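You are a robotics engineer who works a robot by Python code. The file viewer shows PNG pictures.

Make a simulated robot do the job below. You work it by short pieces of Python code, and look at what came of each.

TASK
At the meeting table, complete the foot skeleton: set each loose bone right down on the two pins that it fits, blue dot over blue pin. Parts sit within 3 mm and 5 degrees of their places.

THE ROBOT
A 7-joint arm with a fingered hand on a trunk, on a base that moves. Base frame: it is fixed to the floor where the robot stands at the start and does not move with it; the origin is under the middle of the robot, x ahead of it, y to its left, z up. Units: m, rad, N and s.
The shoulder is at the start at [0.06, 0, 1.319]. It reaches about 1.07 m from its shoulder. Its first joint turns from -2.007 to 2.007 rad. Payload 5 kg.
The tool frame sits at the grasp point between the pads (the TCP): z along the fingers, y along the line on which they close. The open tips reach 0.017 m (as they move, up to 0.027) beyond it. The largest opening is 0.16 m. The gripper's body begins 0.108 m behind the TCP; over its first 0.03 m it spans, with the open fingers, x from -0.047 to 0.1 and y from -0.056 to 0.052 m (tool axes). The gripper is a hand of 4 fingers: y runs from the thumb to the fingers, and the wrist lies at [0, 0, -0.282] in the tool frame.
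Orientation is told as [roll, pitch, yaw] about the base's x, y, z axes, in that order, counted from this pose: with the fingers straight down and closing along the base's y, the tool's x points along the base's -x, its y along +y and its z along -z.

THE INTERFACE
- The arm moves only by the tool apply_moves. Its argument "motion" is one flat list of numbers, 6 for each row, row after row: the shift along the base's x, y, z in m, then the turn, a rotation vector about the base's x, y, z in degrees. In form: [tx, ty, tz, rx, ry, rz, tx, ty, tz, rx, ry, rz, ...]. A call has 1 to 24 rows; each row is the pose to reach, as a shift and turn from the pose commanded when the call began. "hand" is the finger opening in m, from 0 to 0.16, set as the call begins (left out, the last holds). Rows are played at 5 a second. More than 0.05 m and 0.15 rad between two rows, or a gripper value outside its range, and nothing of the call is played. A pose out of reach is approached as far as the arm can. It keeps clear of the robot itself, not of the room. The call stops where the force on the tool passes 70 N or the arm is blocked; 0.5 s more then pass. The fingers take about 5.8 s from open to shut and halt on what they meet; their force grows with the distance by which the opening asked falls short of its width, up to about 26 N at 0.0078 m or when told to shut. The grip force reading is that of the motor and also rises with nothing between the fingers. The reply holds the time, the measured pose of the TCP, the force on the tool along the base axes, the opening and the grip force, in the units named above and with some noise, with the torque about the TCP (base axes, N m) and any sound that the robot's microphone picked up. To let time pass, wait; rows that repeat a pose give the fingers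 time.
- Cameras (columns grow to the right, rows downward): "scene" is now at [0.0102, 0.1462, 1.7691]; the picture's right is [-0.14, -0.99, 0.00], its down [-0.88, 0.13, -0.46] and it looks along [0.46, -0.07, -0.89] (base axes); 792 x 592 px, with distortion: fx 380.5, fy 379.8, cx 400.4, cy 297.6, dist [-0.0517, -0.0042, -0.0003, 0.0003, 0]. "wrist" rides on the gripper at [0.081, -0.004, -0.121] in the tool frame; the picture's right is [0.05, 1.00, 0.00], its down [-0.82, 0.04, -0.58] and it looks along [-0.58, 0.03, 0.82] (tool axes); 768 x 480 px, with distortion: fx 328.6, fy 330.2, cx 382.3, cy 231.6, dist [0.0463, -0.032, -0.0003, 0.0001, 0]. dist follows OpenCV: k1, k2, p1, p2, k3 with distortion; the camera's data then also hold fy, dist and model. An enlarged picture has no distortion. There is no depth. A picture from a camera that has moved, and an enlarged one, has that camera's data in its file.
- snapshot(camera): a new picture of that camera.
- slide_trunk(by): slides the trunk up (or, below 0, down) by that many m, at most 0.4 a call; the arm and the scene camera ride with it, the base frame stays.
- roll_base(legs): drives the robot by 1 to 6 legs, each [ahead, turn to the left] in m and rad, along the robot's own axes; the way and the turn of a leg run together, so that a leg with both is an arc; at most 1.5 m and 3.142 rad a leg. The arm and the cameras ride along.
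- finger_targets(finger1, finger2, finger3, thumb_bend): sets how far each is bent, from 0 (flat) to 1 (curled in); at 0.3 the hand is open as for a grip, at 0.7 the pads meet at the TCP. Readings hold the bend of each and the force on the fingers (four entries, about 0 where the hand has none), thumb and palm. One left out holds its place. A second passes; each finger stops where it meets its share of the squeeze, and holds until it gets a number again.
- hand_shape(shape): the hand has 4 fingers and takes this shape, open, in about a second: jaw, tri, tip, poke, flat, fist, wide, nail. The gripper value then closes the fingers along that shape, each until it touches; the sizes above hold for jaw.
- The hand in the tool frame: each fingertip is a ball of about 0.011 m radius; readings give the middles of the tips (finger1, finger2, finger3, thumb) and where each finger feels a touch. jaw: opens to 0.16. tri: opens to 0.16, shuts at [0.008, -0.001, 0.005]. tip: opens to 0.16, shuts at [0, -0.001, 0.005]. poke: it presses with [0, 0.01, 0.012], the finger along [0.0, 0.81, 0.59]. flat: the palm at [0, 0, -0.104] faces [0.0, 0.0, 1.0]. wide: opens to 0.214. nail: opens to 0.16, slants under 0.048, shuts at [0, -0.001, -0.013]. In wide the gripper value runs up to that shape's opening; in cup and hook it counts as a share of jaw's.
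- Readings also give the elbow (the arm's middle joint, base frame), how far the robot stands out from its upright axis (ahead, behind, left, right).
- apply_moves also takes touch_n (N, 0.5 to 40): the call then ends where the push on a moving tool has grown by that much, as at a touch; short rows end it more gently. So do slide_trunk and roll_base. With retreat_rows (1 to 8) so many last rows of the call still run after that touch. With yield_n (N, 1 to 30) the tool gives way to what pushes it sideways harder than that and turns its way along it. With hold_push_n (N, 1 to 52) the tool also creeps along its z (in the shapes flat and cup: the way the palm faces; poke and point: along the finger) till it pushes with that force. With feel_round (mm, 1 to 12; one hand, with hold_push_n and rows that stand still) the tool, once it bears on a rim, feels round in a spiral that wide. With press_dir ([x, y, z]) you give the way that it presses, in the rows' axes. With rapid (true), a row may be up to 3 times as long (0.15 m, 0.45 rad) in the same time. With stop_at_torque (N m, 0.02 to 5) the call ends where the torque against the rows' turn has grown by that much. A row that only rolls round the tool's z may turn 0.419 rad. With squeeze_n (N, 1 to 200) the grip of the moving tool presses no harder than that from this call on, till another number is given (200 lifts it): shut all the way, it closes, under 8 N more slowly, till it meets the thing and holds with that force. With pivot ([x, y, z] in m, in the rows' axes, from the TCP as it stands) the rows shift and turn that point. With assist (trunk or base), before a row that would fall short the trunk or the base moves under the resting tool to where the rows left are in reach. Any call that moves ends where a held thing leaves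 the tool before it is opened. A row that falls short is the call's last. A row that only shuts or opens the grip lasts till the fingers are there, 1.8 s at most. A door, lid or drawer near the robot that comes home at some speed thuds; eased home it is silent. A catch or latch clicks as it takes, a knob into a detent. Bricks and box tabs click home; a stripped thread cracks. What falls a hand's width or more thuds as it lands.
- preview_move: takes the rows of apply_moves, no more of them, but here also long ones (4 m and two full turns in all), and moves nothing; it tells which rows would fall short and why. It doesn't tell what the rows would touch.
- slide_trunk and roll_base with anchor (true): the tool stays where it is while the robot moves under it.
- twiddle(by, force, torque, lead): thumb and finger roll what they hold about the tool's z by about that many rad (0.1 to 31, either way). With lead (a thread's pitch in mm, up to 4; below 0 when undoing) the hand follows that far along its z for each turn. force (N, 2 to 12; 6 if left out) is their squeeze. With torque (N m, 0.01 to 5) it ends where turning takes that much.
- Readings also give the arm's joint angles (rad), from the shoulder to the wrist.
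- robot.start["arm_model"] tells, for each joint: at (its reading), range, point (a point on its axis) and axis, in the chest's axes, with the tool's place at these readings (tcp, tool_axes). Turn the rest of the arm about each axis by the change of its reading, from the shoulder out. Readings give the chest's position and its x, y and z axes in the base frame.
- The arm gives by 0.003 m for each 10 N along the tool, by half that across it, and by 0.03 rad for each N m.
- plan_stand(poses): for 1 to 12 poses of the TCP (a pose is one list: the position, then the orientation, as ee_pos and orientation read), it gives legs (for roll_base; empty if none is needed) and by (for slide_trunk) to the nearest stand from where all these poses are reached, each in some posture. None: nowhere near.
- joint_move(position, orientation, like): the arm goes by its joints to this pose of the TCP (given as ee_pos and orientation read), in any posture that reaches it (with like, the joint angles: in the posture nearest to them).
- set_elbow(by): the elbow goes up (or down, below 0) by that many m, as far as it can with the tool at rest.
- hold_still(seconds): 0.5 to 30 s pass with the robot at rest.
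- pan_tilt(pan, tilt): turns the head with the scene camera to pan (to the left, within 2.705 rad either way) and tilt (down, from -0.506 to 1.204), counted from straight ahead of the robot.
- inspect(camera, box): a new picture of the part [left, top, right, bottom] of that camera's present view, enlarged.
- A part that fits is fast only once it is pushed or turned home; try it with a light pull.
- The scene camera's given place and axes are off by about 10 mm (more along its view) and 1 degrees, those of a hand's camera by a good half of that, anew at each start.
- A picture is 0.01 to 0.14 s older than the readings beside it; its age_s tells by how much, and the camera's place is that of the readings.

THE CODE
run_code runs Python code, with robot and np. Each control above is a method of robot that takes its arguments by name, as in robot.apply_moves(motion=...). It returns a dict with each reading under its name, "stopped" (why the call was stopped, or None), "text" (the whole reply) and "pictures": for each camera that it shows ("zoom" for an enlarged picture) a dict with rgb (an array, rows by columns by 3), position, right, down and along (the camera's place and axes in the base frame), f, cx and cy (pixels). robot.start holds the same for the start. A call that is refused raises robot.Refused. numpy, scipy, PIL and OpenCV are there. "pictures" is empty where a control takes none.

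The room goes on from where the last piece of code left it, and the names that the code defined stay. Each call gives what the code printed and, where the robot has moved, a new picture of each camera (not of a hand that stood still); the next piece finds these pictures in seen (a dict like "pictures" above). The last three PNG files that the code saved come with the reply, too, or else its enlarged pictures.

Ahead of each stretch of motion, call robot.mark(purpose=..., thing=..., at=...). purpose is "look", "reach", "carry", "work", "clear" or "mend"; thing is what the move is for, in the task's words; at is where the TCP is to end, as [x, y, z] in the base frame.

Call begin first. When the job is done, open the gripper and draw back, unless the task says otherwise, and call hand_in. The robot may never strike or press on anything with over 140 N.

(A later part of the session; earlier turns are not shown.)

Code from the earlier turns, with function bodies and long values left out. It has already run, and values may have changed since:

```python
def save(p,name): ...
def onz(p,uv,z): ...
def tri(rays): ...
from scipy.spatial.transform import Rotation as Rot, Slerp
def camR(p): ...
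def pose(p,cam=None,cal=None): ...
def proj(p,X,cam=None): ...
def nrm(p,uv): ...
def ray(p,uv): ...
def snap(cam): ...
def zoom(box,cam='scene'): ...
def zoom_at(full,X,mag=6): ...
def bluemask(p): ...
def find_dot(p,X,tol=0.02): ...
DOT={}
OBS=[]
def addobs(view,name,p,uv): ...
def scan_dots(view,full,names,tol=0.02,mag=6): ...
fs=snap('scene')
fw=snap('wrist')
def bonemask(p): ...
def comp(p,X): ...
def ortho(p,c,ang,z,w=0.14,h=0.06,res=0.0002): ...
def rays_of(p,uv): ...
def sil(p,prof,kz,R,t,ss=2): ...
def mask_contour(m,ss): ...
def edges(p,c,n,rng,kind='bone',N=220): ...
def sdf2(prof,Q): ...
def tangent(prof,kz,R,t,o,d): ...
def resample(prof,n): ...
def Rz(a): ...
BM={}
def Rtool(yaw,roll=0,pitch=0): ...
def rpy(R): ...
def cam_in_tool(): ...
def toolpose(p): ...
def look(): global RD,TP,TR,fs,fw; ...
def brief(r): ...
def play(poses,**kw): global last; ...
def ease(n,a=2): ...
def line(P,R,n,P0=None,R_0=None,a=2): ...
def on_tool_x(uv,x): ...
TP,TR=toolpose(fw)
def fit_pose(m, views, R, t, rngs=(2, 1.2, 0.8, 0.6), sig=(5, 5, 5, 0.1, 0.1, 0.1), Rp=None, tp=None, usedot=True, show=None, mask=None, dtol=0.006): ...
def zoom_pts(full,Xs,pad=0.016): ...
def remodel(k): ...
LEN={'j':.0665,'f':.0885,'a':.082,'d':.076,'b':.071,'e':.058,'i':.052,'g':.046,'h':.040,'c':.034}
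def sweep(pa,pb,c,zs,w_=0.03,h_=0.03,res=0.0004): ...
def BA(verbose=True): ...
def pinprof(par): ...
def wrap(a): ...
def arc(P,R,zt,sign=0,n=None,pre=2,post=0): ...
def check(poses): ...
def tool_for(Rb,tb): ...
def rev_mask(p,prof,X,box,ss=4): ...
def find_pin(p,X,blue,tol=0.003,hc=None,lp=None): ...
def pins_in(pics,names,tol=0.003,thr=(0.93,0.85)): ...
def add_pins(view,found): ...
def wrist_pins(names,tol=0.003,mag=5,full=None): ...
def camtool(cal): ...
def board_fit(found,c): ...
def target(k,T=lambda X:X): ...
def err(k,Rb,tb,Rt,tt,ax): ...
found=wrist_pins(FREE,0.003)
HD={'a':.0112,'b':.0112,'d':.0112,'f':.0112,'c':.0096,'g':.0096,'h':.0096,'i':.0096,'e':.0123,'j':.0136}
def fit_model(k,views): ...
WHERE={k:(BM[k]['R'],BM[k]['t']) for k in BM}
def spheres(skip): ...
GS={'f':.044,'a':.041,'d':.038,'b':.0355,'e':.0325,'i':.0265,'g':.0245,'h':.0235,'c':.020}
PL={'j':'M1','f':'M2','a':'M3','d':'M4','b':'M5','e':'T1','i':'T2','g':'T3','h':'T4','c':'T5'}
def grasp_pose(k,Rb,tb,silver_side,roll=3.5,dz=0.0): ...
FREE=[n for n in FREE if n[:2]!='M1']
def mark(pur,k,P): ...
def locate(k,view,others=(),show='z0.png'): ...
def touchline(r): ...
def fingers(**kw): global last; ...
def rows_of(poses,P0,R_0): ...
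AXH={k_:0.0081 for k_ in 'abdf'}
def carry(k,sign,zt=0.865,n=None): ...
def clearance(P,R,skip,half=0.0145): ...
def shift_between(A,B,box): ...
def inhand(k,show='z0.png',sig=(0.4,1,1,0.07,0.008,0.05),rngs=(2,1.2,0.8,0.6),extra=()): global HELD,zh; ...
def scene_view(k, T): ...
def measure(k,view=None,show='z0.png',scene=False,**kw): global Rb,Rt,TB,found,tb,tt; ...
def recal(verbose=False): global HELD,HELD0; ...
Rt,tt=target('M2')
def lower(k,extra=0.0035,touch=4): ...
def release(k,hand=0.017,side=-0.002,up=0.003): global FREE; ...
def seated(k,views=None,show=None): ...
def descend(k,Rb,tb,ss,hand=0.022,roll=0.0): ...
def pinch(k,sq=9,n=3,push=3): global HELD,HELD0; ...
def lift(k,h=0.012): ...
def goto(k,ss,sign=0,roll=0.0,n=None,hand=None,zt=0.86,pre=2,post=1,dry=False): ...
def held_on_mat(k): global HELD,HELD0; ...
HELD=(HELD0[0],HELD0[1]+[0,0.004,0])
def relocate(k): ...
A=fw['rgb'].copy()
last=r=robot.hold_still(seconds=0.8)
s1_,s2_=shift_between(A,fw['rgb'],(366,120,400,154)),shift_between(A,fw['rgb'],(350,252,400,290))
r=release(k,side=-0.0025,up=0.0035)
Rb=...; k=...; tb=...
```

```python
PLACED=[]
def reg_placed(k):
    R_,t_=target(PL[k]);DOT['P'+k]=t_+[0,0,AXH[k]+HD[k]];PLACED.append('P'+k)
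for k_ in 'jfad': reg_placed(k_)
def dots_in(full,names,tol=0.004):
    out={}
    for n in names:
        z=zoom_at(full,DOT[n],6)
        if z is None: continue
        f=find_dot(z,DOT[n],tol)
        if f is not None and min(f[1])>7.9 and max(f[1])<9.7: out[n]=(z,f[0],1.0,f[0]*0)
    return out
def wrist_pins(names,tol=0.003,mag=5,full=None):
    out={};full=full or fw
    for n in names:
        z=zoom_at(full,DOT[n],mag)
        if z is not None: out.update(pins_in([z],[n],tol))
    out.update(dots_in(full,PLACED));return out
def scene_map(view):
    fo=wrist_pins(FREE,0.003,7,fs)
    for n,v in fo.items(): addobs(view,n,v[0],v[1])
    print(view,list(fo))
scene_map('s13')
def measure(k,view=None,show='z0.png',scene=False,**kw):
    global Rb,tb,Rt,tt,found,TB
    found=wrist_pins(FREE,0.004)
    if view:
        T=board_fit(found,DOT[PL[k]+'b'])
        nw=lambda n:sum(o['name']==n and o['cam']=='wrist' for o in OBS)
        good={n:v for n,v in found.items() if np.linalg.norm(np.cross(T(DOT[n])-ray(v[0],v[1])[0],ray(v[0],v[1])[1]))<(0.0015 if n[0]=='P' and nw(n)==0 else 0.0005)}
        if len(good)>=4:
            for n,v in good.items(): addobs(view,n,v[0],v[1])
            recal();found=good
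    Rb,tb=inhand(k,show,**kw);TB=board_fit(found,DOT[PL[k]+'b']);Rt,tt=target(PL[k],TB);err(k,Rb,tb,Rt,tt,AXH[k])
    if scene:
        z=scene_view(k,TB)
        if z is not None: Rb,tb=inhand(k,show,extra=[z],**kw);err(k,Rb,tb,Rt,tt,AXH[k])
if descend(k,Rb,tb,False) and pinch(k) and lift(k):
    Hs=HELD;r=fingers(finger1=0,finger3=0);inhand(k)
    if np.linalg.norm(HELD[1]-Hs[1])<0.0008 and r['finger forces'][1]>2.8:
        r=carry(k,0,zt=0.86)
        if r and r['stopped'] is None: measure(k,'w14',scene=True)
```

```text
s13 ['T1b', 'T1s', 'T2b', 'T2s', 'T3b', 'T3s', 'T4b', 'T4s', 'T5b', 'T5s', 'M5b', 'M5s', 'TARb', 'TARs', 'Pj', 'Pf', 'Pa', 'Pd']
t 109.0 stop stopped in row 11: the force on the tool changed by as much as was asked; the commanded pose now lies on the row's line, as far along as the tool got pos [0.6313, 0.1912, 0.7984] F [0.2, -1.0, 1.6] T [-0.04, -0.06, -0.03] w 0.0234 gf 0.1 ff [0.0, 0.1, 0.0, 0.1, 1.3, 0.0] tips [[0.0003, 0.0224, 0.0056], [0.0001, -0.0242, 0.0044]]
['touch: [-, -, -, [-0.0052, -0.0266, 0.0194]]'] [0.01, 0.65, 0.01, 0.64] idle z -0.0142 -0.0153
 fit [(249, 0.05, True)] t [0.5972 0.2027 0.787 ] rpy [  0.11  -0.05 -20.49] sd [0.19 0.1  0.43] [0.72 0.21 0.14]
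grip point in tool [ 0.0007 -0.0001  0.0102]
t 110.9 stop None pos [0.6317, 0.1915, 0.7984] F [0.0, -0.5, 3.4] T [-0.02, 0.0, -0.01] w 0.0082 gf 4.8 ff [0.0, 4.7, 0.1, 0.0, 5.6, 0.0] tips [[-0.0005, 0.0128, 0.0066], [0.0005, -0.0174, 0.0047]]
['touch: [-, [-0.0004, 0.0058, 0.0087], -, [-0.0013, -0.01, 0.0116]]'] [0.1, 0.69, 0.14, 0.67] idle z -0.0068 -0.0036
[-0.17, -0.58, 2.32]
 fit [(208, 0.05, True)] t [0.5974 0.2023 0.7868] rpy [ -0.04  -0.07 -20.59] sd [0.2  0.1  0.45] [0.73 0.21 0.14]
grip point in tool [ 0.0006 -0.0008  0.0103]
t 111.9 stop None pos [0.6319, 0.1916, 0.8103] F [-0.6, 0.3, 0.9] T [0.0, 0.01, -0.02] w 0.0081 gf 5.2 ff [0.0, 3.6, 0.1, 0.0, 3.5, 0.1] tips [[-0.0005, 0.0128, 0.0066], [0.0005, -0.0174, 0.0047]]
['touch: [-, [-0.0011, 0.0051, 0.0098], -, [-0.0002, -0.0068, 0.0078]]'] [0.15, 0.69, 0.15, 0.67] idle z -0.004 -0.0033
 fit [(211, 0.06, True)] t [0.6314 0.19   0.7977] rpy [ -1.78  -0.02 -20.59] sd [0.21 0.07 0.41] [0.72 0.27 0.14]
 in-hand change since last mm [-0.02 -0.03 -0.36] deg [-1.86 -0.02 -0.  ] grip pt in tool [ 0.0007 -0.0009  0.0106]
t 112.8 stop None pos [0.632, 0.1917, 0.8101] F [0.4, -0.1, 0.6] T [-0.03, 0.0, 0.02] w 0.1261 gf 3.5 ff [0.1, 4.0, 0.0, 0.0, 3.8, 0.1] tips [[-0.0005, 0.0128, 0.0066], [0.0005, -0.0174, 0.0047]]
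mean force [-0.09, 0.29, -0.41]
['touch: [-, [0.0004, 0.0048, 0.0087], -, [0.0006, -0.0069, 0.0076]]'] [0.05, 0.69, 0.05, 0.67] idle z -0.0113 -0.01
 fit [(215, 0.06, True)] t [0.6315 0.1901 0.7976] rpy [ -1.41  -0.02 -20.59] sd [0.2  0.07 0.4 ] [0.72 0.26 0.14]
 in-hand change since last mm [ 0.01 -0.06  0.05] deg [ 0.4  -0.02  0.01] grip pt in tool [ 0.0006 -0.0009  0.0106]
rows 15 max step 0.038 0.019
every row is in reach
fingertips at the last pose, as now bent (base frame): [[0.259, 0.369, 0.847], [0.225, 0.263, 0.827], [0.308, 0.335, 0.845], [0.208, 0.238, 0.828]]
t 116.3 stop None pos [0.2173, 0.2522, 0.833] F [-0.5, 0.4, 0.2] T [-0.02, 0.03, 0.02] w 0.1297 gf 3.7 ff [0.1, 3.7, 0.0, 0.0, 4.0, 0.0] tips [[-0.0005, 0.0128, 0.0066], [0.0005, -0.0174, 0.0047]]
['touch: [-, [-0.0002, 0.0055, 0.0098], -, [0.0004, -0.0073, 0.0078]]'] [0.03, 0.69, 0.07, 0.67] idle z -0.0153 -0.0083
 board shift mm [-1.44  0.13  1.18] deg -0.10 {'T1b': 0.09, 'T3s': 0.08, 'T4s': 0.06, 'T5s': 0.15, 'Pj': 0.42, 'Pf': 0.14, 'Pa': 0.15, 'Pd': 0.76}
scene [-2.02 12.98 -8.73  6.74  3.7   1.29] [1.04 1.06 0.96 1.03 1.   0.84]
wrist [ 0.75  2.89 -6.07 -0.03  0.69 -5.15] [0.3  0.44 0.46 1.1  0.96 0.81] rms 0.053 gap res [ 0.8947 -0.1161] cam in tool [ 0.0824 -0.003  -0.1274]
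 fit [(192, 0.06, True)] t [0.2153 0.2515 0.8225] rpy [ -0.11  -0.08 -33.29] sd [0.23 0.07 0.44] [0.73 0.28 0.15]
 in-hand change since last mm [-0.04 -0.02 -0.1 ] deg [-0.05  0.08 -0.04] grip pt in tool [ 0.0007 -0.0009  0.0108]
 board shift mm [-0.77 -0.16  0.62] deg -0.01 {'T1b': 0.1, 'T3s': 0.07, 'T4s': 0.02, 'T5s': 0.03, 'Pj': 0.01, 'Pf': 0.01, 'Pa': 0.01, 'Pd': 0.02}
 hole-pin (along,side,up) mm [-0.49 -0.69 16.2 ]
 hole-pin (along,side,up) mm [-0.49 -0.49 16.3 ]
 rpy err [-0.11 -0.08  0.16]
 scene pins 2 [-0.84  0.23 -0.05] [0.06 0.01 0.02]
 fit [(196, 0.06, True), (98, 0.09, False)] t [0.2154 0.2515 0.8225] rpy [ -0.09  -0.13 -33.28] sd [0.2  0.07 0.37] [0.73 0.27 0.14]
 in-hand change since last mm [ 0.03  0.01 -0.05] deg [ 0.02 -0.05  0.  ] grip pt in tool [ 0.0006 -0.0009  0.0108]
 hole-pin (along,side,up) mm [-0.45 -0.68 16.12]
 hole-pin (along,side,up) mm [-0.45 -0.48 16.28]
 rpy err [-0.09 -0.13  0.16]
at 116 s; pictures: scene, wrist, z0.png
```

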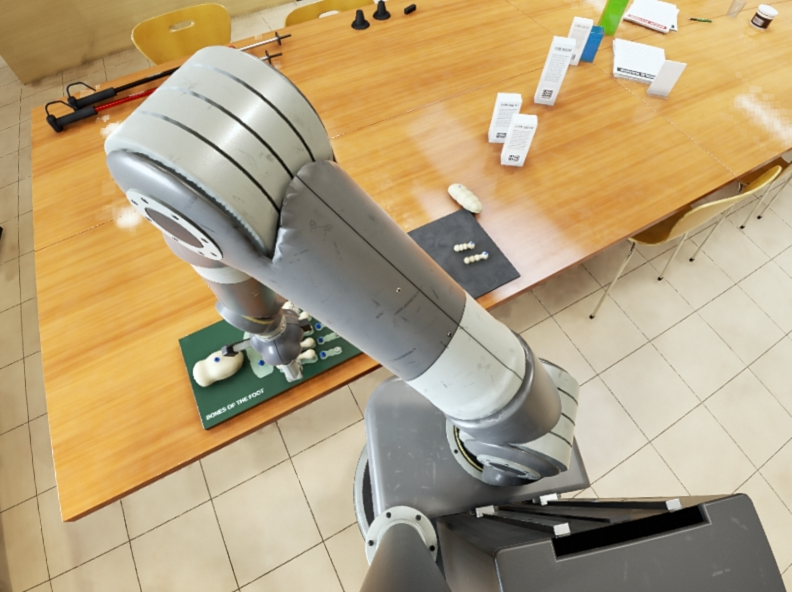

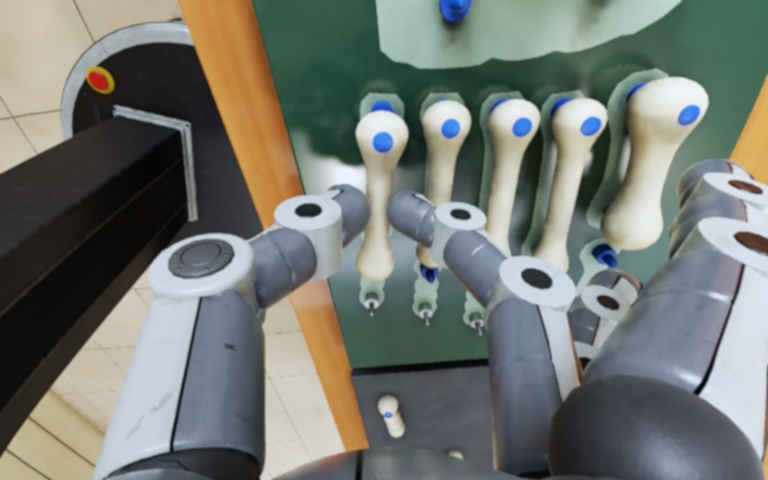

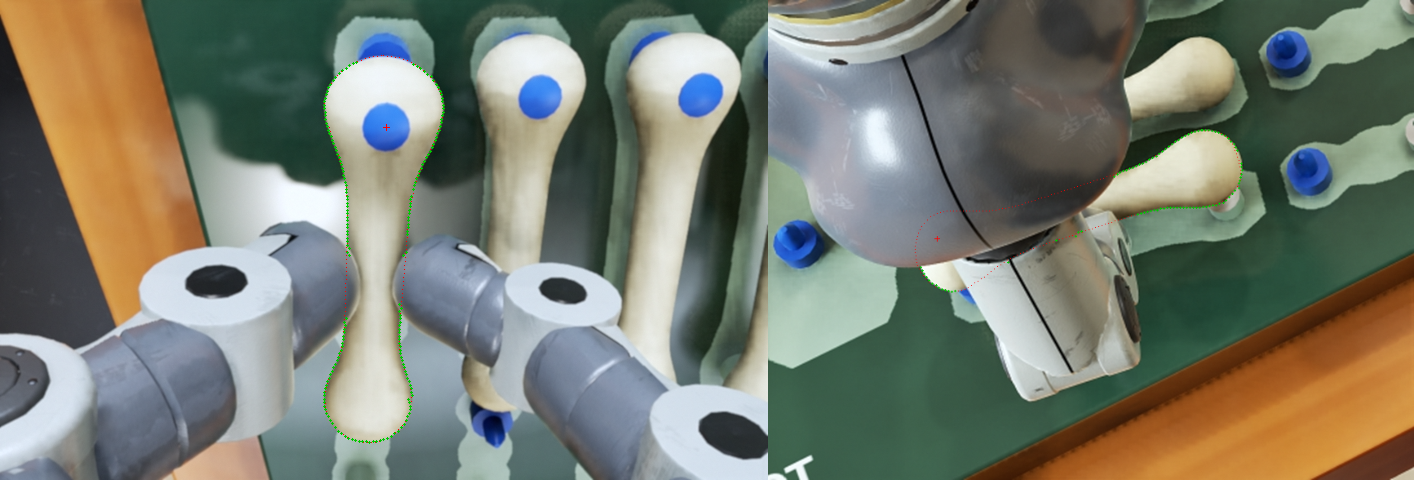

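```python
r=lower(k,extra=0.003)
measure(k,scene=True,sig=(0.7,1,1.5,0.07,0.03,0.05))
for k_ in 'eighc':
    pr=BM[k_]['prof'][3:-3];s_=np.arange(0,LEN[k_],0.002);print(k_,np.round(np.interp(s_,pr[:,0],pr[:,1])*1000,1).tolist())
    pp=BM[k_]['prof'];ds=np.gradient(pp[:,0]);print('  com',(pp[:,0]*pp[:,1]**2*ds).sum()/(pp[:,1]**2*ds).sum())
for k_ in 'eighc':
    for ss in (True,False):
        P,R=grasp_pose(k_,*WHERE[k_],ss,roll=0);print(k_,'yaw %.0f'%rpy(R)[2],{n:v for n,v in clearance(P,R,k_,0.023).items() if '.3' not in n})
```

```text
t 119.5 stop stopped in row 13: the force on the tool changed by as much as was asked; the commanded pose now lies on the row's line, as far along as the tool got pos [0.2179, 0.2516, 0.817] F [-1.0, -0.8, 1.6] T [0.06, -0.01, -0.01] w 0.1293 gf 5.6 ff [0.0, 5.9, 0.0, 0.0, 4.9, 0.1] tips [[-0.0005, 0.0128, 0.0066], [0.0005, -0.0174, 0.0047]]
['touch: [-, [0.0001, 0.0095, 0.0078], -, [0.0001, -0.0068, 0.0082]]'] [0.03, 0.69, 0.11, 0.67] idle z -0.0139 -0.0041
 fit [(191, 0.07, True)] t [0.2166 0.2517 0.8048] rpy [  0.34  -0.05 -33.51] sd [0.3  0.07 0.56] [0.73 0.39 0.15]
 in-hand change since last mm [-0.1  -0.27 -0.01] deg [ 0.44 -0.02 -0.17] grip pt in tool [ 0.0007 -0.0011  0.0108]
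 board shift mm [-0.17  0.25 -1.16] deg -0.18 {'T3s': 0.07, 'T4s': 0.01, 'T5s': 0.06, 'Pj': 0.09, 'Pf': 0.08, 'Pa': 0.13, 'Pd': 0.97}
 hole-pin (along,side,up) mm [ 0.15 -0.27  0.3 ]
 hole-pin (along,side,up) mm [ 0.15 -0.14  0.36]
 rpy err [ 0.34 -0.05  0.1 ]
 scene pins 2 [-0.78 -0.08 -0.17] [0.05 0.03 0.02]
 fit [(185, 0.06, True), (117, 0.16, False)] t [0.2166 0.2517 0.8049] rpy [  0.3   -0.04 -33.5 ] sd [0.24 0.07 0.43] [0.72 0.35 0.14]
 in-hand change since last mm [0.   0.   0.02] deg [-0.04  0.01  0.  ] grip pt in tool [ 0.0007 -0.0011  0.0108]
 hole-pin (along,side,up) mm [ 0.15 -0.27  0.33]
 hole-pin (along,side,up) mm [ 0.15 -0.14  0.38]
 rpy err [ 0.3  -0.04  0.1 ]
e [12.8, 12.5, 11.8, 10.7, 9.6, 8.7, 8.0, 7.6, 7.4, 7.4, 7.5, 7.8, 8.3, 8.9, 9.6, 10.3, 10.7, 10.8, 10.6, 10.0, 9.3, 8.6, 8.0, 7.9, 8.3, 9.1, 9.9, 10.7, 11.3]
  com 0.028385680367821717
i [9.8, 9.1, 7.6, 6.5, 5.9, 5.7, 5.6, 5.7, 6.0, 6.5, 7.3, 8.0, 8.1, 7.6, 6.7, 6.2, 6.3, 7.1, 7.9, 8.2, 7.8, 6.9, 6.2, 6.4, 7.4, 8.4]
  com 0.026044221424472665
g [9.8, 9.3, 8.0, 6.7, 6.0, 5.7, 5.7, 6.0, 6.6, 7.5, 8.3, 8.2, 7.5, 6.6, 6.3, 7.1, 8.0, 8.3, 7.8, 7.0, 6.5, 7.1, 8.2]
  com 0.02313114336915923
h [9.8, 9.1, 7.7, 6.5, 5.9, 5.8, 6.3, 7.1, 7.9, 8.3, 7.8, 7.0, 6.7, 7.4, 8.1, 8.2, 7.5, 6.8, 7.3, 8.4]
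  com 0.02019815403254949
c [9.8, 9.4, 8.3, 7.4, 6.6, 6.1, 6.2, 6.8, 7.5, 8.1, 8.3, 8.1, 7.5, 6.8, 7.0, 7.8, 8.5]
  com 0.01689275420894886
e yaw -17 {'finger': ('tal', -6.5)}
e yaw 163 {'thumb': ('tal', -3.5), 'idle3_.14': ('g', 0.7), 'idle3_up': ('g', 4.5)}
i yaw -35 {'finger': ('h', -2.1)}
i yaw 145 {'thumb': ('h', -2.7)}
g yaw 162 {}
g yaw -18 {'idle1_.14': ('e', 0.7), 'idle1_up': ('e', 3.0), 'idle3_.14': ('e', -1.5), 'idle3_up': ('e', 0.4)}
h yaw -40 {'thumb': ('i', -0.0)}
h yaw 140 {'finger': ('i', 0.3)}
c yaw 148 {}
c yaw -32 {}
at 119 s; pictures: scene, wrist, z0.png
```

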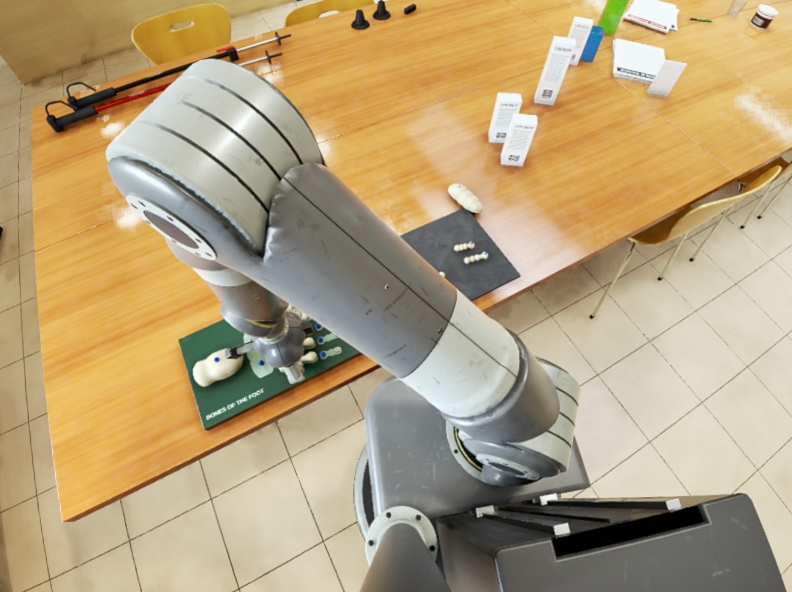

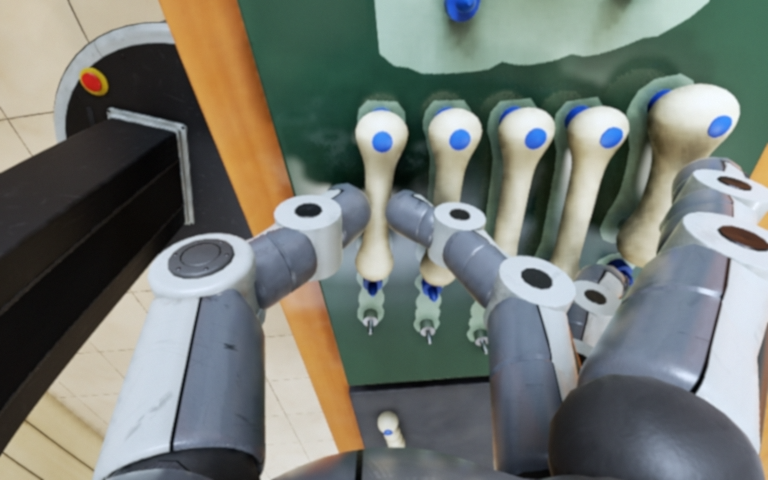

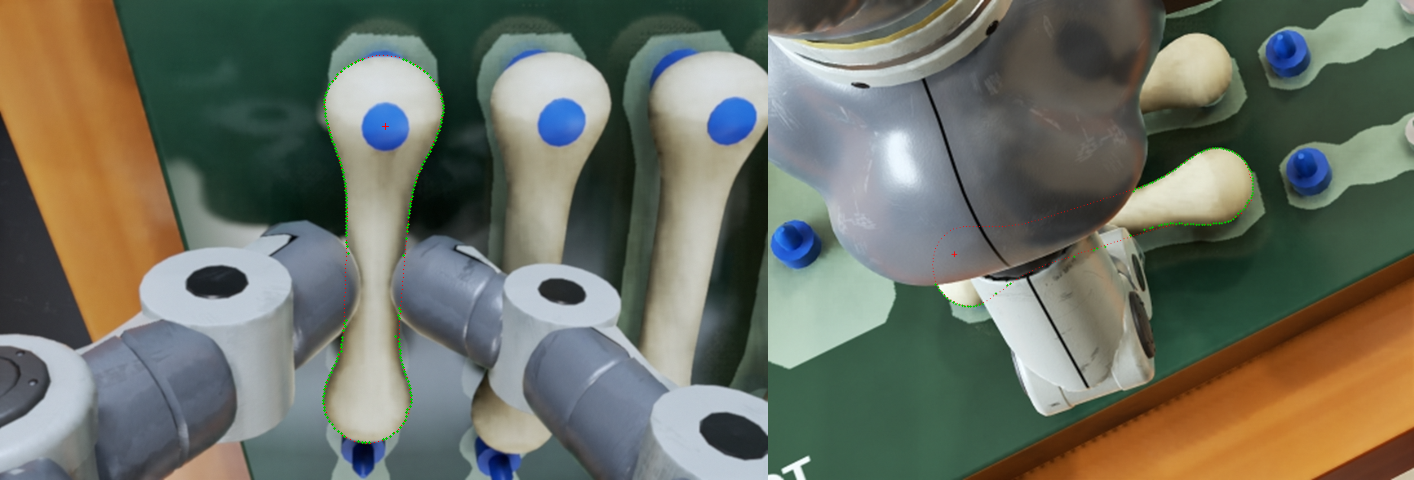

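```python
r=release(k,side=-0.0025,up=0.0035)
GS.update(i=.0305,g=.0275,h=.0235,c=.0267,e=.019)
W0=dict(WHERE)
for k_ in 'eighc': R_,t_=target(PL[k_]);WHERE[k_]=(R_,t_+[0,0,AXH[k_]])
for k_ in 'eighc':
    R_,t_=target(PL[k_])
    for fl in (0,180):
        R=Rtool(np.degrees(np.arctan2(R_[1,0],R_[0,0]))+fl,1);P=t_+R_[:,0]*GS[k_]+[0,0,AXH[k_]]-R@[0,-0.001,0.011];print(k_,'place yaw %.0f'%rpy(R)[2],{n:v for n,v in clearance(P,R,k_,0.016).items() if '.3' not in n})
WHERE=W0
def forget(n):
    OBS[:]=[o for o in OBS if o['name']!=n]
if max(r['finger forces'])<1.5 and r['gripper_width']>0.0135:
    k='c'
    if goto(k,False,pre=3):
        reg_placed('b');forget('Pd');scene_map('s15')
        Rb,tb=locate(k,'w15',['h','i'])
        seated('d');seated('b',show='z1.png')
```

```text
t 120.5 stop None pos [0.2171, 0.2505, 0.8189] F [0.5, 0.1, -0.6] T [-0.02, 0.0, 0.01] w 0.0167 gf 0.2 ff [0.1, 0.1, 0.0, 0.0, 0.0, 0.0] tips [[-0.0001, 0.0177, 0.0063], [0.0003, -0.0211, 0.0038]]
[] [0.02, 0.66, 0.1, 0.66] idle z -0.0145 -0.0064
e place yaw -19 {'thumb': ('i', 3.8)}
e place yaw 161 {'finger': ('i', 4.6), 'idle1_.14': ('h', 7.4), 'idle3_.14': ('h', -3.3)}
i place yaw -22 {'finger': ('e', 2.4), 'thumb': ('g', 1.2)}
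i place yaw 158 {'finger': ('g', 2.1), 'thumb': ('e', 2.4), 'idle3_.14': ('c', -4.5)}
g place yaw -26 {'finger': ('i', 1.7), 'thumb': ('h', 0.4)}
g place yaw 154 {'finger': ('h', 1.3), 'thumb': ('i', 0.7)}
h place yaw -29 {'finger': ('g', 1.4), 'thumb': ('c', 1.0), 'idle1_.14': ('e', -10.9), 'idle1_up': ('e', 3.6), 'idle3_.14': ('e', -4.9), 'idle3_up': ('e', 2.5)}
h place yaw 151 {'finger': ('c', 1.8), 'thumb': ('g', 0.4)}
c place yaw -33 {'finger': ('h', 2.1), 'idle1_.14': ('f', -3.1), 'idle3_.14': ('i', -1.7), 'idle3_up': ('i', 7.3)}
c place yaw 147 {'thumb': ('h', 1.2)}
{}
rows 18 max step 0.036 0.003
every row is in reach
fingertips at the last pose, as now bent (base frame): [[0.656, 0.249, 0.84], [0.624, 0.144, 0.819], [0.702, 0.209, 0.831], [0.603, 0.111, 0.821]]
t 124.7 stop None pos [0.6146, 0.1285, 0.825] F [-1.2, -1.1, -0.6] T [-0.04, 0.02, -0.03] w 0.018 gf 0.1 ff [0.1, 0.1, 0.0, 0.0, 0.0, 0.1] tips [[-0.0001, 0.0177, 0.0063], [0.0003, -0.0211, 0.0038]]
[0.035, 0.675, -0.03, 2.138, -0.049, 0.38, -0.41] [0.02, 0.66, 0.02, 0.66]
s15 ['T1b', 'T1s', 'T2b', 'T2s', 'T3b', 'T3s', 'T4b', 'T4s', 'T5b', 'T5s', 'TARb', 'TARs', 'Pj', 'Pf', 'Pa', 'Pd', 'Pb']
w15 c (array([391.52  , 244.7098]), array([8.3, 8.7])) True
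w15 h (array([386.0719, 237.6747]), array([ 8.3, 11.2])) False
w15 i (array([386.9867, 237.7708]), array([ 8.4, 11.5])) False
scene [-2.01 13.03 -8.87  6.8   3.64  1.17] [1.02 1.04 0.93 1.01 0.99 0.82]
wrist [ 0.69  2.85 -6.08 -0.11  0.69 -5.2 ] [0.29 0.42 0.46 1.09 0.94 0.81] rms 0.053 gap res [ 0.8068 -0.1213] cam in tool [ 0.0825 -0.003  -0.1273]
c t [0.5904 0.1403 0.7865] rpy [  0.    0.  -32.2] kz 1.00 dot [0.  0.  9.6] med 0.07
 fit [(221, 0.04, True)] t [0.591  0.1405 0.7864] rpy [ -0.     0.04 -32.56] sd [0.2  0.11 0.49] [0.84 0.24 0.28]
 scene pins 4 [-0.27  0.13  0.01] [0.01 0.02 0.03]
 fit [(221, 0.12, True)] t [0.2025 0.2974 0.8065] rpy [  0.42  -0.16 -29.3 ] sd [0.26 0.37 1.03] [1.83 1.22 0.48]
 hole-pin (along,side,up) mm [0.18 0.12 0.96]
 hole-pin (along,side,up) mm [0.18 0.2  1.17]
 rpy err [ 0.42 -0.16  0.06]
 scene pins 2 [-0.22  0.19  0.04] [0.02 0.02 0.01]
 fit [(248, 0.12, True)] t [0.1872 0.2714 0.8046] rpy [  1.2    0.4  -33.27] sd [0.28 0.36 1.1 ] [1.67 1.32 0.46]
 hole-pin (along,side,up) mm [-0.01  0.16 -0.98]
 hole-pin (along,side,up) mm [-0.01  0.35 -1.48]
 rpy err [1.2  0.4  0.15]
at 125 s; pictures: scene, wrist, z0.png, z1.png
```

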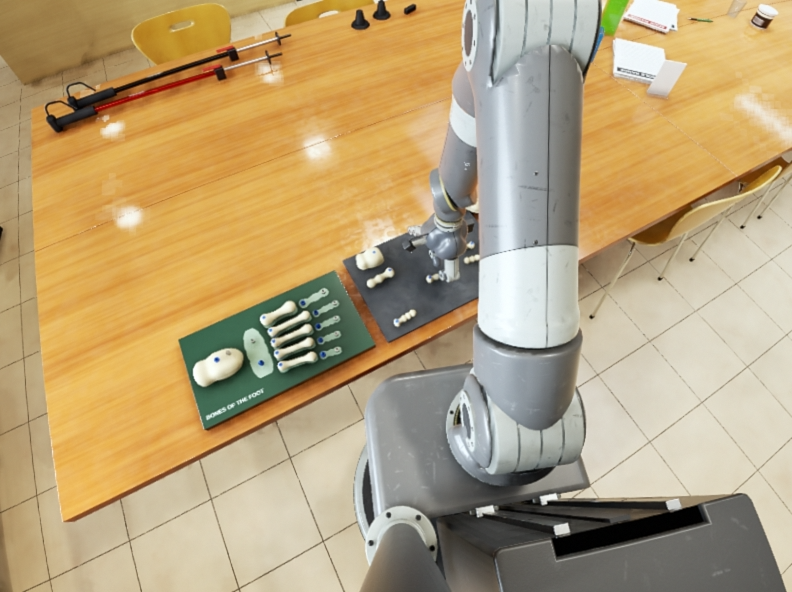

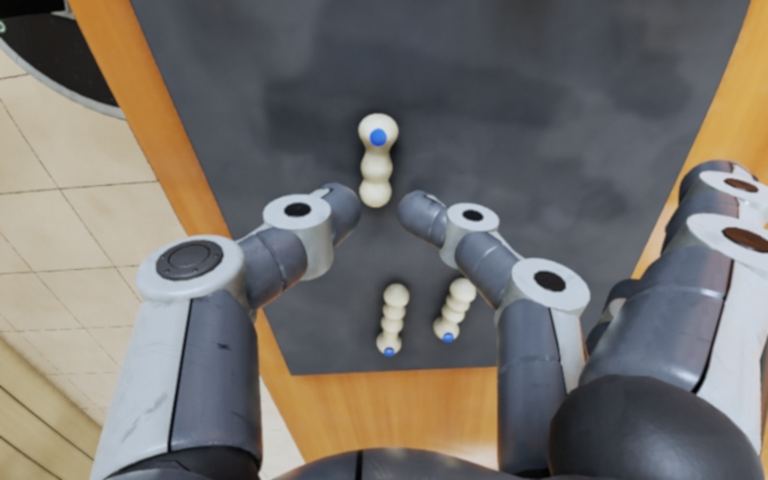

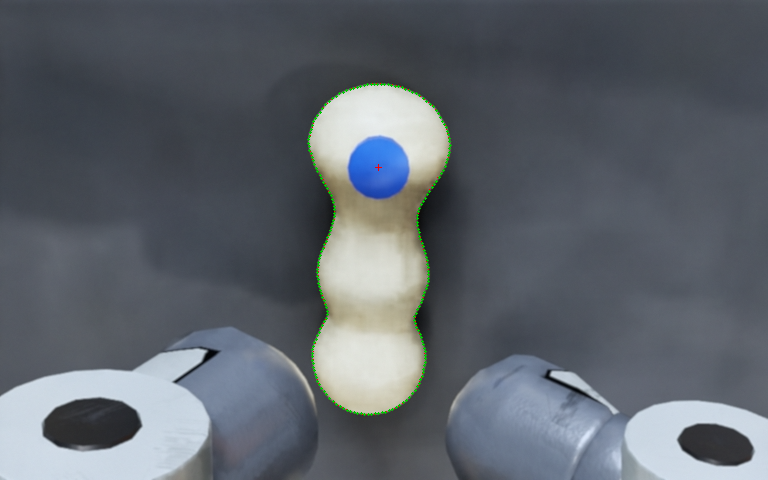

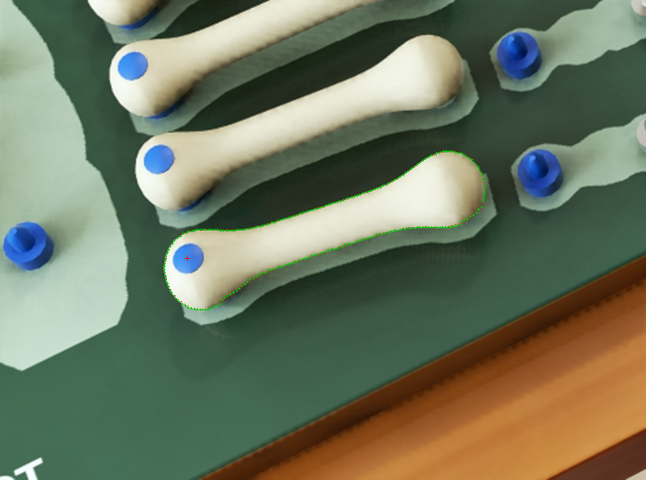

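```python
def raise_idle(k):
    Hs=HELD;r=fingers(finger1=0,finger3=0);inhand(k);return np.linalg.norm(HELD[1]-Hs[1])<0.0008 and r['finger forces'][1]>2.8
if descend(k,Rb,tb,False,hand=0.024) and pinch(k) and lift(k) and raise_idle(k):
    r=carry(k,0,zt=0.855)
    if r and r['stopped'] is None: measure(k,'w16',scene=True)
```

```text
t 127.5 stop stopped in row 12: the force on the tool changed by as much as was asked; the commanded pose now lies on the row's line, as far along as the tool got pos [0.6123, 0.1281, 0.7977] F [-0.5, -0.4, 1.3] T [-0.05, 0.01, -0.01] w 0.025 gf 0.0 ff [0.0, 0.0, 0.0, 0.1, 1.1, 0.0] tips [[0.0003, 0.0212, 0.0047], [0.0, -0.0233, 0.0037]]
['touch: [-, -, -, [-0.005, -0.0273, 0.0192]]'] [0.02, 0.64, 0.02, 0.64] idle z -0.0151 -0.0136
 fit [(216, 0.05, True)] t [0.5894 0.1406 0.787 ] rpy [  0.04  -0.07 -32.5 ] sd [0.21 0.11 0.44] [0.89 0.24 0.3 ]
grip point in tool [ 0.     -0.0012  0.0109]
t 130.1 stop None pos [0.6123, 0.1284, 0.7976] F [-0.1, -0.6, 3.1] T [0.01, 0.03, 0.01] w 0.0072 gf 8.2 ff [0.0, 6.9, 0.1, 0.0, 6.6, 0.0] tips [[0.0003, 0.0113, 0.0065], [0.0007, -0.0147, 0.0034]]
['touch: [-, [-0.0024, 0.0057, 0.0079], -, [-0.0028, -0.0054, 0.0078]]'] [0.24, 0.69, 0.23, 0.68] idle z 0.0038 0.0026
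[-0.31, -0.35, 3.73]
 fit [(146, 0.05, True)] t [0.5903 0.1405 0.787 ] rpy [  0.06  -0.08 -31.77] sd [0.23 0.12 0.47] [0.93 0.24 0.49]
grip point in tool [-0.0009 -0.0007  0.0108]
t 131.2 stop stopped in row 3: the held thing left the tool; the commanded pose is now the measured one pos [0.6128, 0.1276, 0.8097] F [0.7, 0.3, 0.8] T [0.02, -0.04, -0.02] w 0.0 gf 2.9 ff [0.1, 0.0, 0.0, 0.1, 0.1, 0.0] tips [[-0.0001, 0.0087, 0.0076], [0.0001, -0.0117, 0.0042]]
[] [0.04, 0.7, 0.05, 0.7] idle z -0.0108 -0.0104
 fit [(126, 0.24, True)] t [0.6122 0.125  0.795 ] rpy [  0.12  -0.94 -33.  ] sd [0.26 0.25 0.71] [1.18 0.41 0.76]
 in-hand change since last mm [-1.23 -1.4  -4.2 ] deg [ 0.   -0.96 -1.31] grip pt in tool [ 0.0003 -0.0021  0.015 ]
at 131 s; pictures: scene, wrist, z0.png
```

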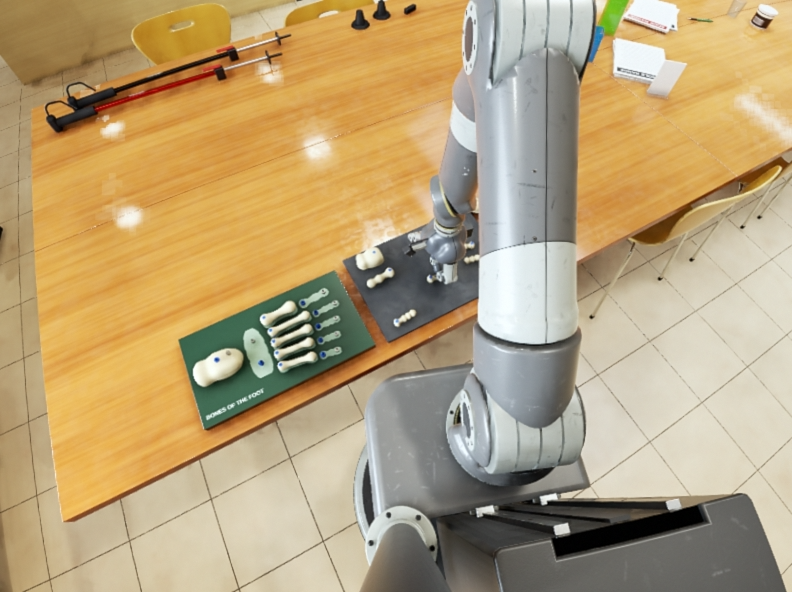

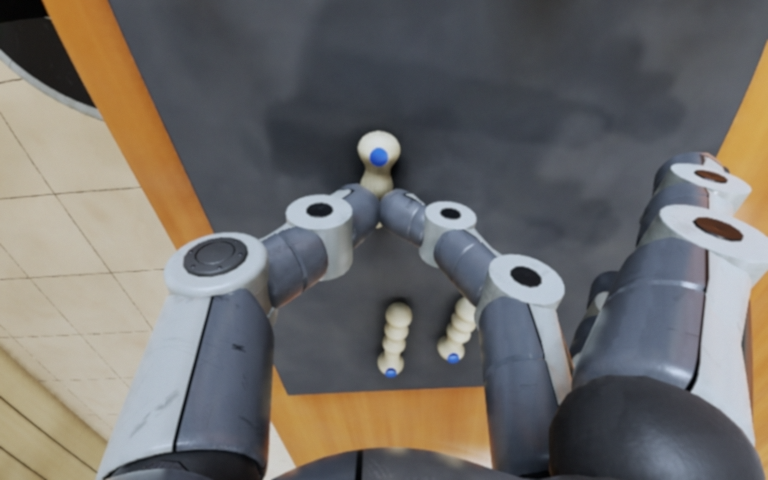

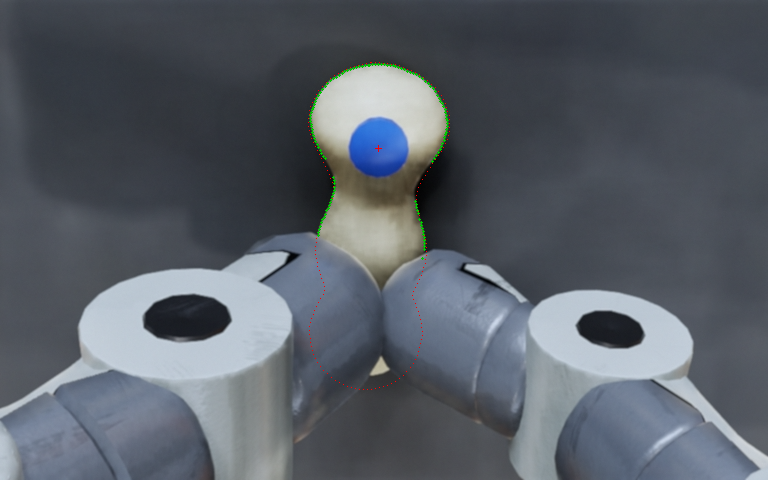

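```python
GS['c']=0.0195
def regrip(k,ss,hand=0.024):
    Rb,tb=relocate(k)
    P,R=grasp_pose(k,Rb,tb,ss,roll=0.0);mark('mend',k,P);P1=P+[0,0,0.003];Pa=np.r_[P[:2],TP[2]+0.002]
    r=play(line(Pa,R,4,a=2)+line(P1,R,2,Pa,R,a=0)+[(P1-[0,0,0.0011*i],R) for i in range(1,8)],hand=hand,touch_n=3);touchline(r)
    held_on_mat(k);g=HELD[1]+HELD[0][:,0]*GS[k]
    return abs(r['ee_pos'][2]-0.798)<0.0025 and abs(g[1]+0.001)<0.0015
if regrip(k,False):
    ok=pinch(k,sq=4);print(ok)
```

```text
fit [(118, 0.07, True)] t [0.5922 0.138  0.7869] rpy [ -0.11  -0.01 -33.06] sd [0.24 0.14 0.57] [1.02 0.26 0.65]
t 133.8 stop stopped in row 10: the force on the tool changed by as much as was asked; the commanded pose now lies on the row's line, as far along as the tool got pos [0.6079, 0.1293, 0.7987] F [0.4, -0.4, -0.7] T [0.01, 0.06, 0.02] w 0.0243 gf 0.1 ff [0.0, 0.1, 0.0, 0.0, 0.3, 0.0] tips [[0.0002, 0.023, 0.0057], [0.0001, -0.0243, 0.0041]]
['touch: [-, -, -, [-0.0078, -0.0281, 0.0188]]'] [0.01, 0.64, 0.02, 0.64] idle z -0.015 -0.0142
 fit [(204, 0.04, True)] t [0.5918 0.1392 0.7869] rpy [  0.09  -0.1  -33.26] sd [0.22 0.12 0.42] [0.91 0.24 0.3 ]
grip point in tool [ 0.0002 -0.0006  0.0111]
t 136.2 stop None pos [0.6078, 0.1292, 0.7986] F [0.0, -0.1, 3.5] T [-0.05, 0.02, 0.0] w 0.005 gf 4.1 ff [0.0, 4.5, 0.0, 0.0, 6.0, 0.0] tips [[-0.0001, 0.0137, 0.006], [0.0003, -0.0152, 0.0042]]
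['touch: [-, [0.0003, 0.005, 0.0095], -, [-0.001, -0.009, 0.0111]]'] [0.12, 0.69, 0.17, 0.68] idle z -0.0031 -0.0011
[-0.04, -0.61, 3.75]
 fit [(131, 0.05, True)] t [0.5917 0.1391 0.7869] rpy [ -0.35  -0.11 -33.14] sd [0.25 0.14 0.47] [1.01 0.24 0.4 ]
grip point in tool [ 0.0001 -0.0006  0.011 ]
True
at 136 s; pictures: scene, wrist, z1.png, z0.png
```

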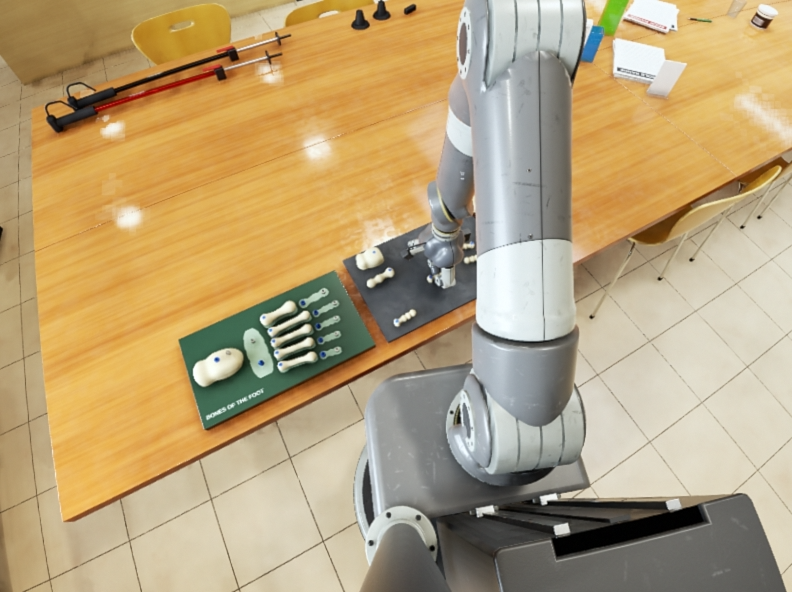

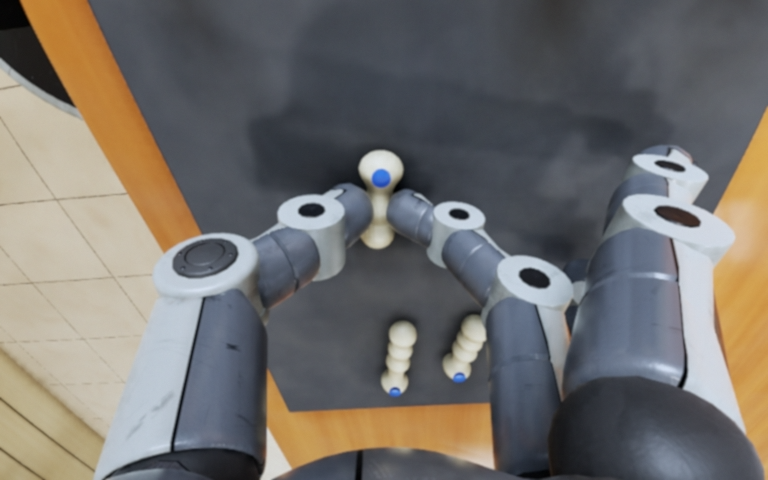

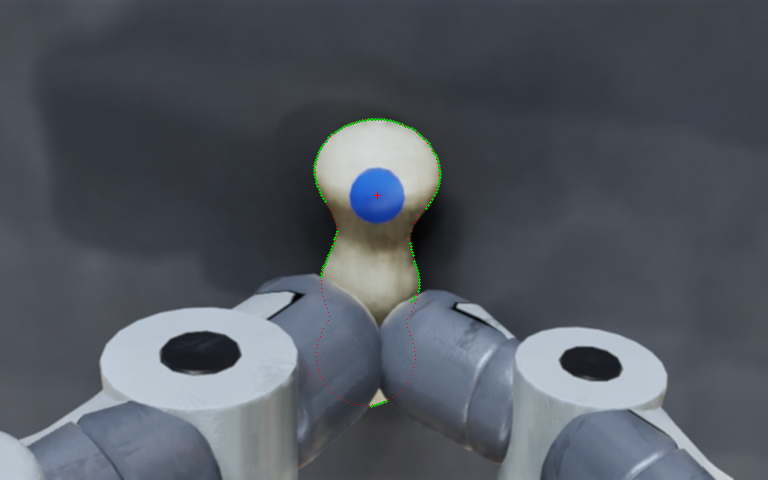

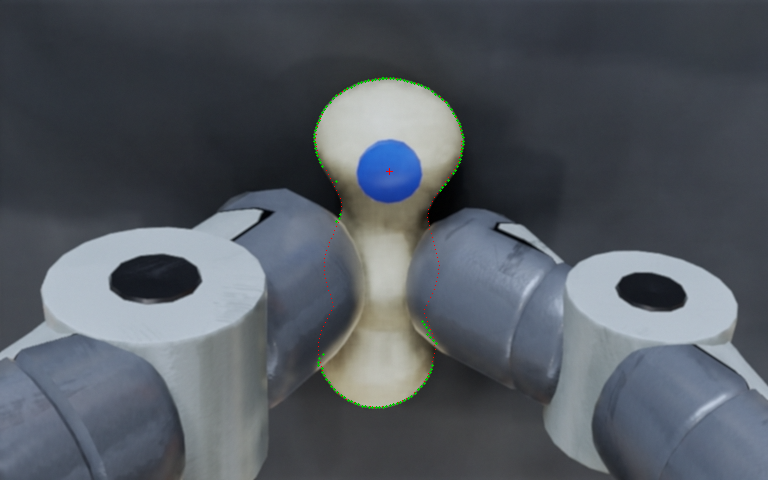

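```python
def lift(k,h=0.012):
    R_,t_=target(PL[k]);mark('carry',k,tool_for(R_,t_+[0,0,AXH[k]])[0])
    r=play([(TP+[0,0,h*u],TR) for u in (0.2,0.55,1)]);touchline(r);inhand(k)
    g=HELD[1]+HELD[0][:,0]*GS[k]
    return r['stopped'] is None and g[2]<0.0121 and min(r['finger forces'][1],r['finger forces'][4])>2.0
def raise_idle(k):
    Hs=HELD;r=fingers(finger1=0,finger3=0);inhand(k);return np.linalg.norm(HELD[1]-Hs[1])<0.0005 and r['finger forces'][1]>2.0
if lift(k) and raise_idle(k):
    r=carry(k,0,zt=0.85)
    if r and r['stopped'] is None: measure(k,'w16',scene=True)
```

```text
t 137.3 stop None pos [0.6079, 0.1296, 0.8095] F [0.5, -0.4, -1.0] T [0.0, 0.0, 0.01] w 0.0048 gf 4.2 ff [0.1, 3.7, 0.1, 0.0, 3.7, 0.0] tips [[0.0, 0.0131, 0.0071], [0.0003, -0.0152, 0.0042]]
['touch: [-, [0.0001, 0.0048, 0.01], -, [-0.0005, -0.0047, 0.0087]]'] [0.12, 0.69, 0.17, 0.68] idle z -0.0031 -0.0011
 fit [(160, 0.04, True)] t [0.6065 0.1294 0.7988] rpy [ -2.4   -0.22 -33.12] sd [0.22 0.11 0.41] [0.91 0.31 0.35]
 in-hand change since last mm [-0.12  0.17 -0.19] deg [-2.11 -0.13 -0.  ] grip pt in tool [ 0.0003 -0.0004  0.0112]
t 138.3 stop None pos [0.608, 0.1296, 0.8092] F [-0.4, -0.5, -0.1] T [0.02, 0.01, 0.0] w 0.1095 gf 3.6 ff [0.0, 3.8, 0.0, 0.1, 4.0, 0.0] tips [[0.0, 0.0131, 0.0071], [0.0003, -0.0152, 0.0042]]
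mean force [-0.15, 0.0, -0.3]
['touch: [-, [0.0001, 0.0054, 0.0095], -, [0.0, -0.0058, 0.0093]]'] [0.16, 0.69, 0.11, 0.69] idle z 0.0006 -0.0061
 fit [(159, 0.05, True)] t [0.6065 0.1293 0.7982] rpy [ -1.67  -0.17 -33.13] sd [0.23 0.11 0.42] [0.9  0.31 0.35]
 in-hand change since last mm [-0.04  0.03 -0.29] deg [0.78 0.02 0.  ] grip pt in tool [ 0.0003 -0.0004  0.0115]
rows 12 max step 0.039 0.003
every row is in reach
fingertips at the last pose, as now bent (base frame): [[0.318, 0.312, 0.835], [0.292, 0.218, 0.825], [0.373, 0.286, 0.841], [0.277, 0.195, 0.827]]
t 141.2 stop None pos [0.2847, 0.2073, 0.831] F [-0.3, -0.8, -0.2] T [0.03, -0.04, 0.01] w 0.1088 gf 4.1 ff [0.0, 3.8, 0.1, 0.0, 4.0, 0.0] tips [[0.0001, 0.0133, 0.0058], [0.0003, -0.0153, 0.0051]]
['touch: [-, [0.0, 0.0053, 0.0091], -, [0.0005, -0.0044, 0.0086]]'] [0.17, 0.69, 0.1, 0.69] idle z 0.0001 -0.0061
 board shift mm [-0.7   0.41 -1.1 ] deg 0.01 {'T1b': 0.01, 'T2b': 0.06, 'T2s': 0.06, 'T3b': 0.09, 'T3s': 0.03, 'T4b': 0.04}
scene [-2.09 12.99 -8.95  6.74  3.7   1.13] [1.01 1.03 0.92 1.   0.98 0.81]
wrist [ 0.67  2.94 -6.13  0.09  0.81 -5.16] [0.29 0.42 0.46 1.04 0.93 0.79] rms 0.053 gap res [ 0.8069 -0.1209] cam in tool [ 0.0824 -0.0031 -0.1274]
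 fit [(138, 0.06, True)] t [0.2837 0.2082 0.8196] rpy [ -0.2   -0.11 -33.22] sd [0.26 0.11 0.45] [0.93 0.32 0.35]
 in-hand change since last mm [-0.05  0.06 -0.24] deg [-0.27  0.04  0.12] grip pt in tool [ 0.0003 -0.0003  0.0117]
 board shift mm [-0.68  0.37 -0.93] deg 0.00 {'T1b': 0.01, 'T2b': 0.01, 'T2s': 0.05, 'T3b': 0.06, 'T3s': 0.03, 'T4b': 0.03}
 hole-pin (along,side,up) mm [ 0.64  0.42 15.45]
 hole-pin (along,side,up) mm [ 0.64  0.49 15.52]
 rpy err [-0.2  -0.11  0.12]
at 141 s; pictures: scene, wrist, z0.png
```

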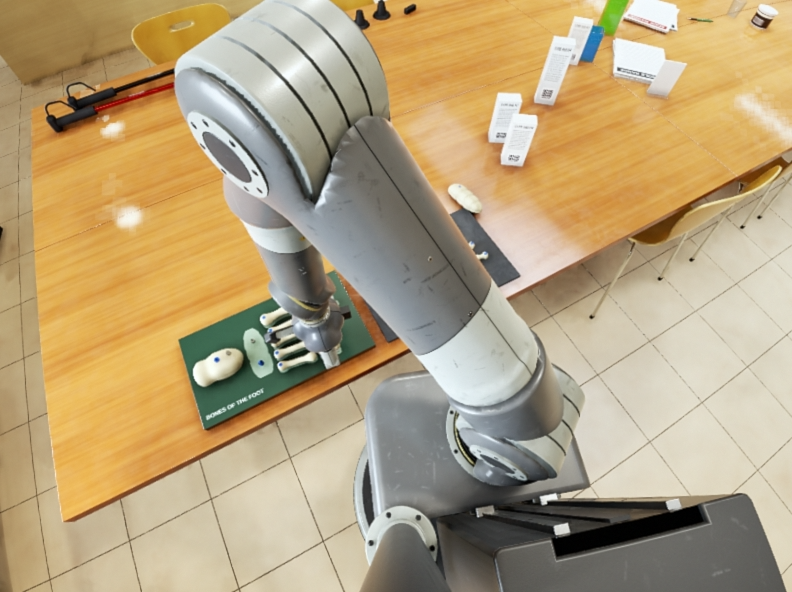

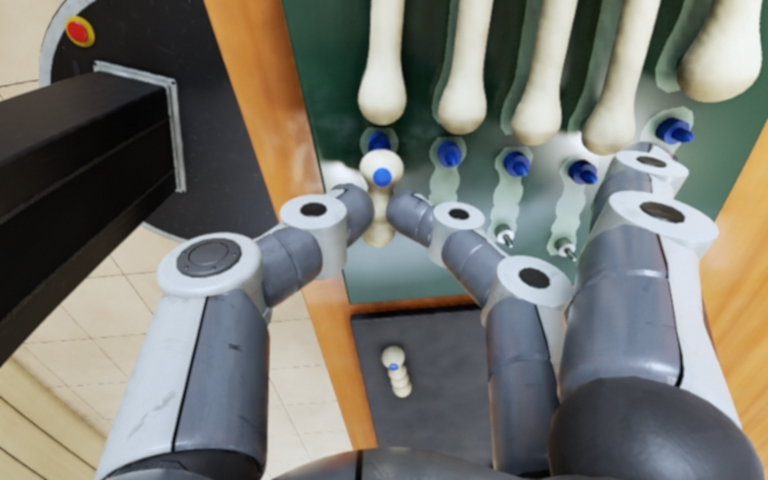

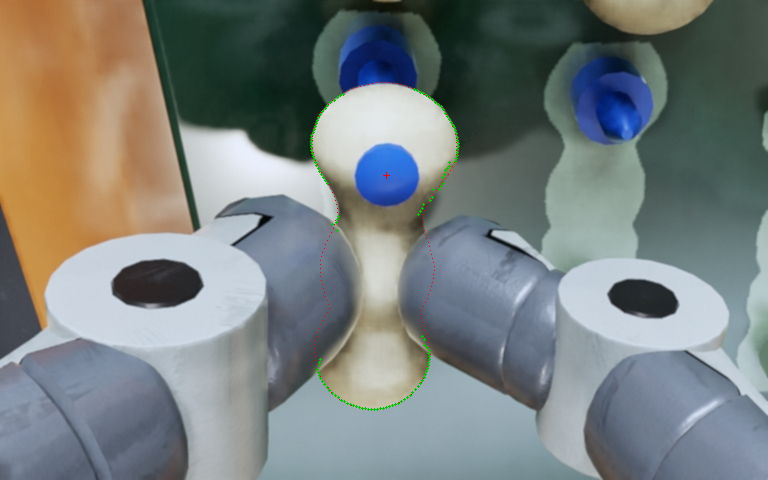

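```python
print(last['fingertips'],last['bend'],last['shape'])
def tip_clear(P,R,skip):
    S=spheres(skip);C=np.array([s_[1] for s_ in S]);rr=np.array([s_[2] for s_ in S]);o=[]
    for i in (0,2):
        Q=P+R@np.array(last['fingertips'][i]);d=np.linalg.norm(Q-C,axis=1)-rr-0.0115;o.append((S[d.argmin()][0],round(float(d.min())*1000,1),np.round(Q,3).tolist()))
    return o
for ro in (0,2,3,4):
    P,R=tool_for(Rt@Rot.from_euler('x',ro,degrees=True).as_matrix(),tt+[0,0,AXH[k]]);print(ro,rpy(R),tip_clear(P,R,k))
save(zoom([520,90,768,330],'wrist'),'z0.png')
```

```text
[[0.03, 0.1056, 0.0001], [0.0001, 0.0133, 0.0058], [-0.0301, 0.1144, -0.0061], [0.0003, -0.0153, 0.0051]] [0.17, 0.69, 0.1, 0.69] fingers
0 [  1.9924   0.3044 -33.2933] [('f', -7.8, [0.316, 0.313, 0.819]), ('f', 45.0, [0.371, 0.287, 0.826])]
2 [  3.9924   0.3023 -33.2827] [('f', -4.2, [0.316, 0.312, 0.823]), ('f', 46.2, [0.371, 0.286, 0.83])]
3 [  4.9924   0.3012 -33.2774] [('f', -2.4, [0.316, 0.312, 0.825]), ('f', 46.9, [0.37, 0.286, 0.832])]
4 [  5.9924   0.2999 -33.2722] [('f', -0.5, [0.315, 0.311, 0.827]), ('f', 47.6, [0.37, 0.285, 0.834])]
at 141 s; pictures: z0.png
```

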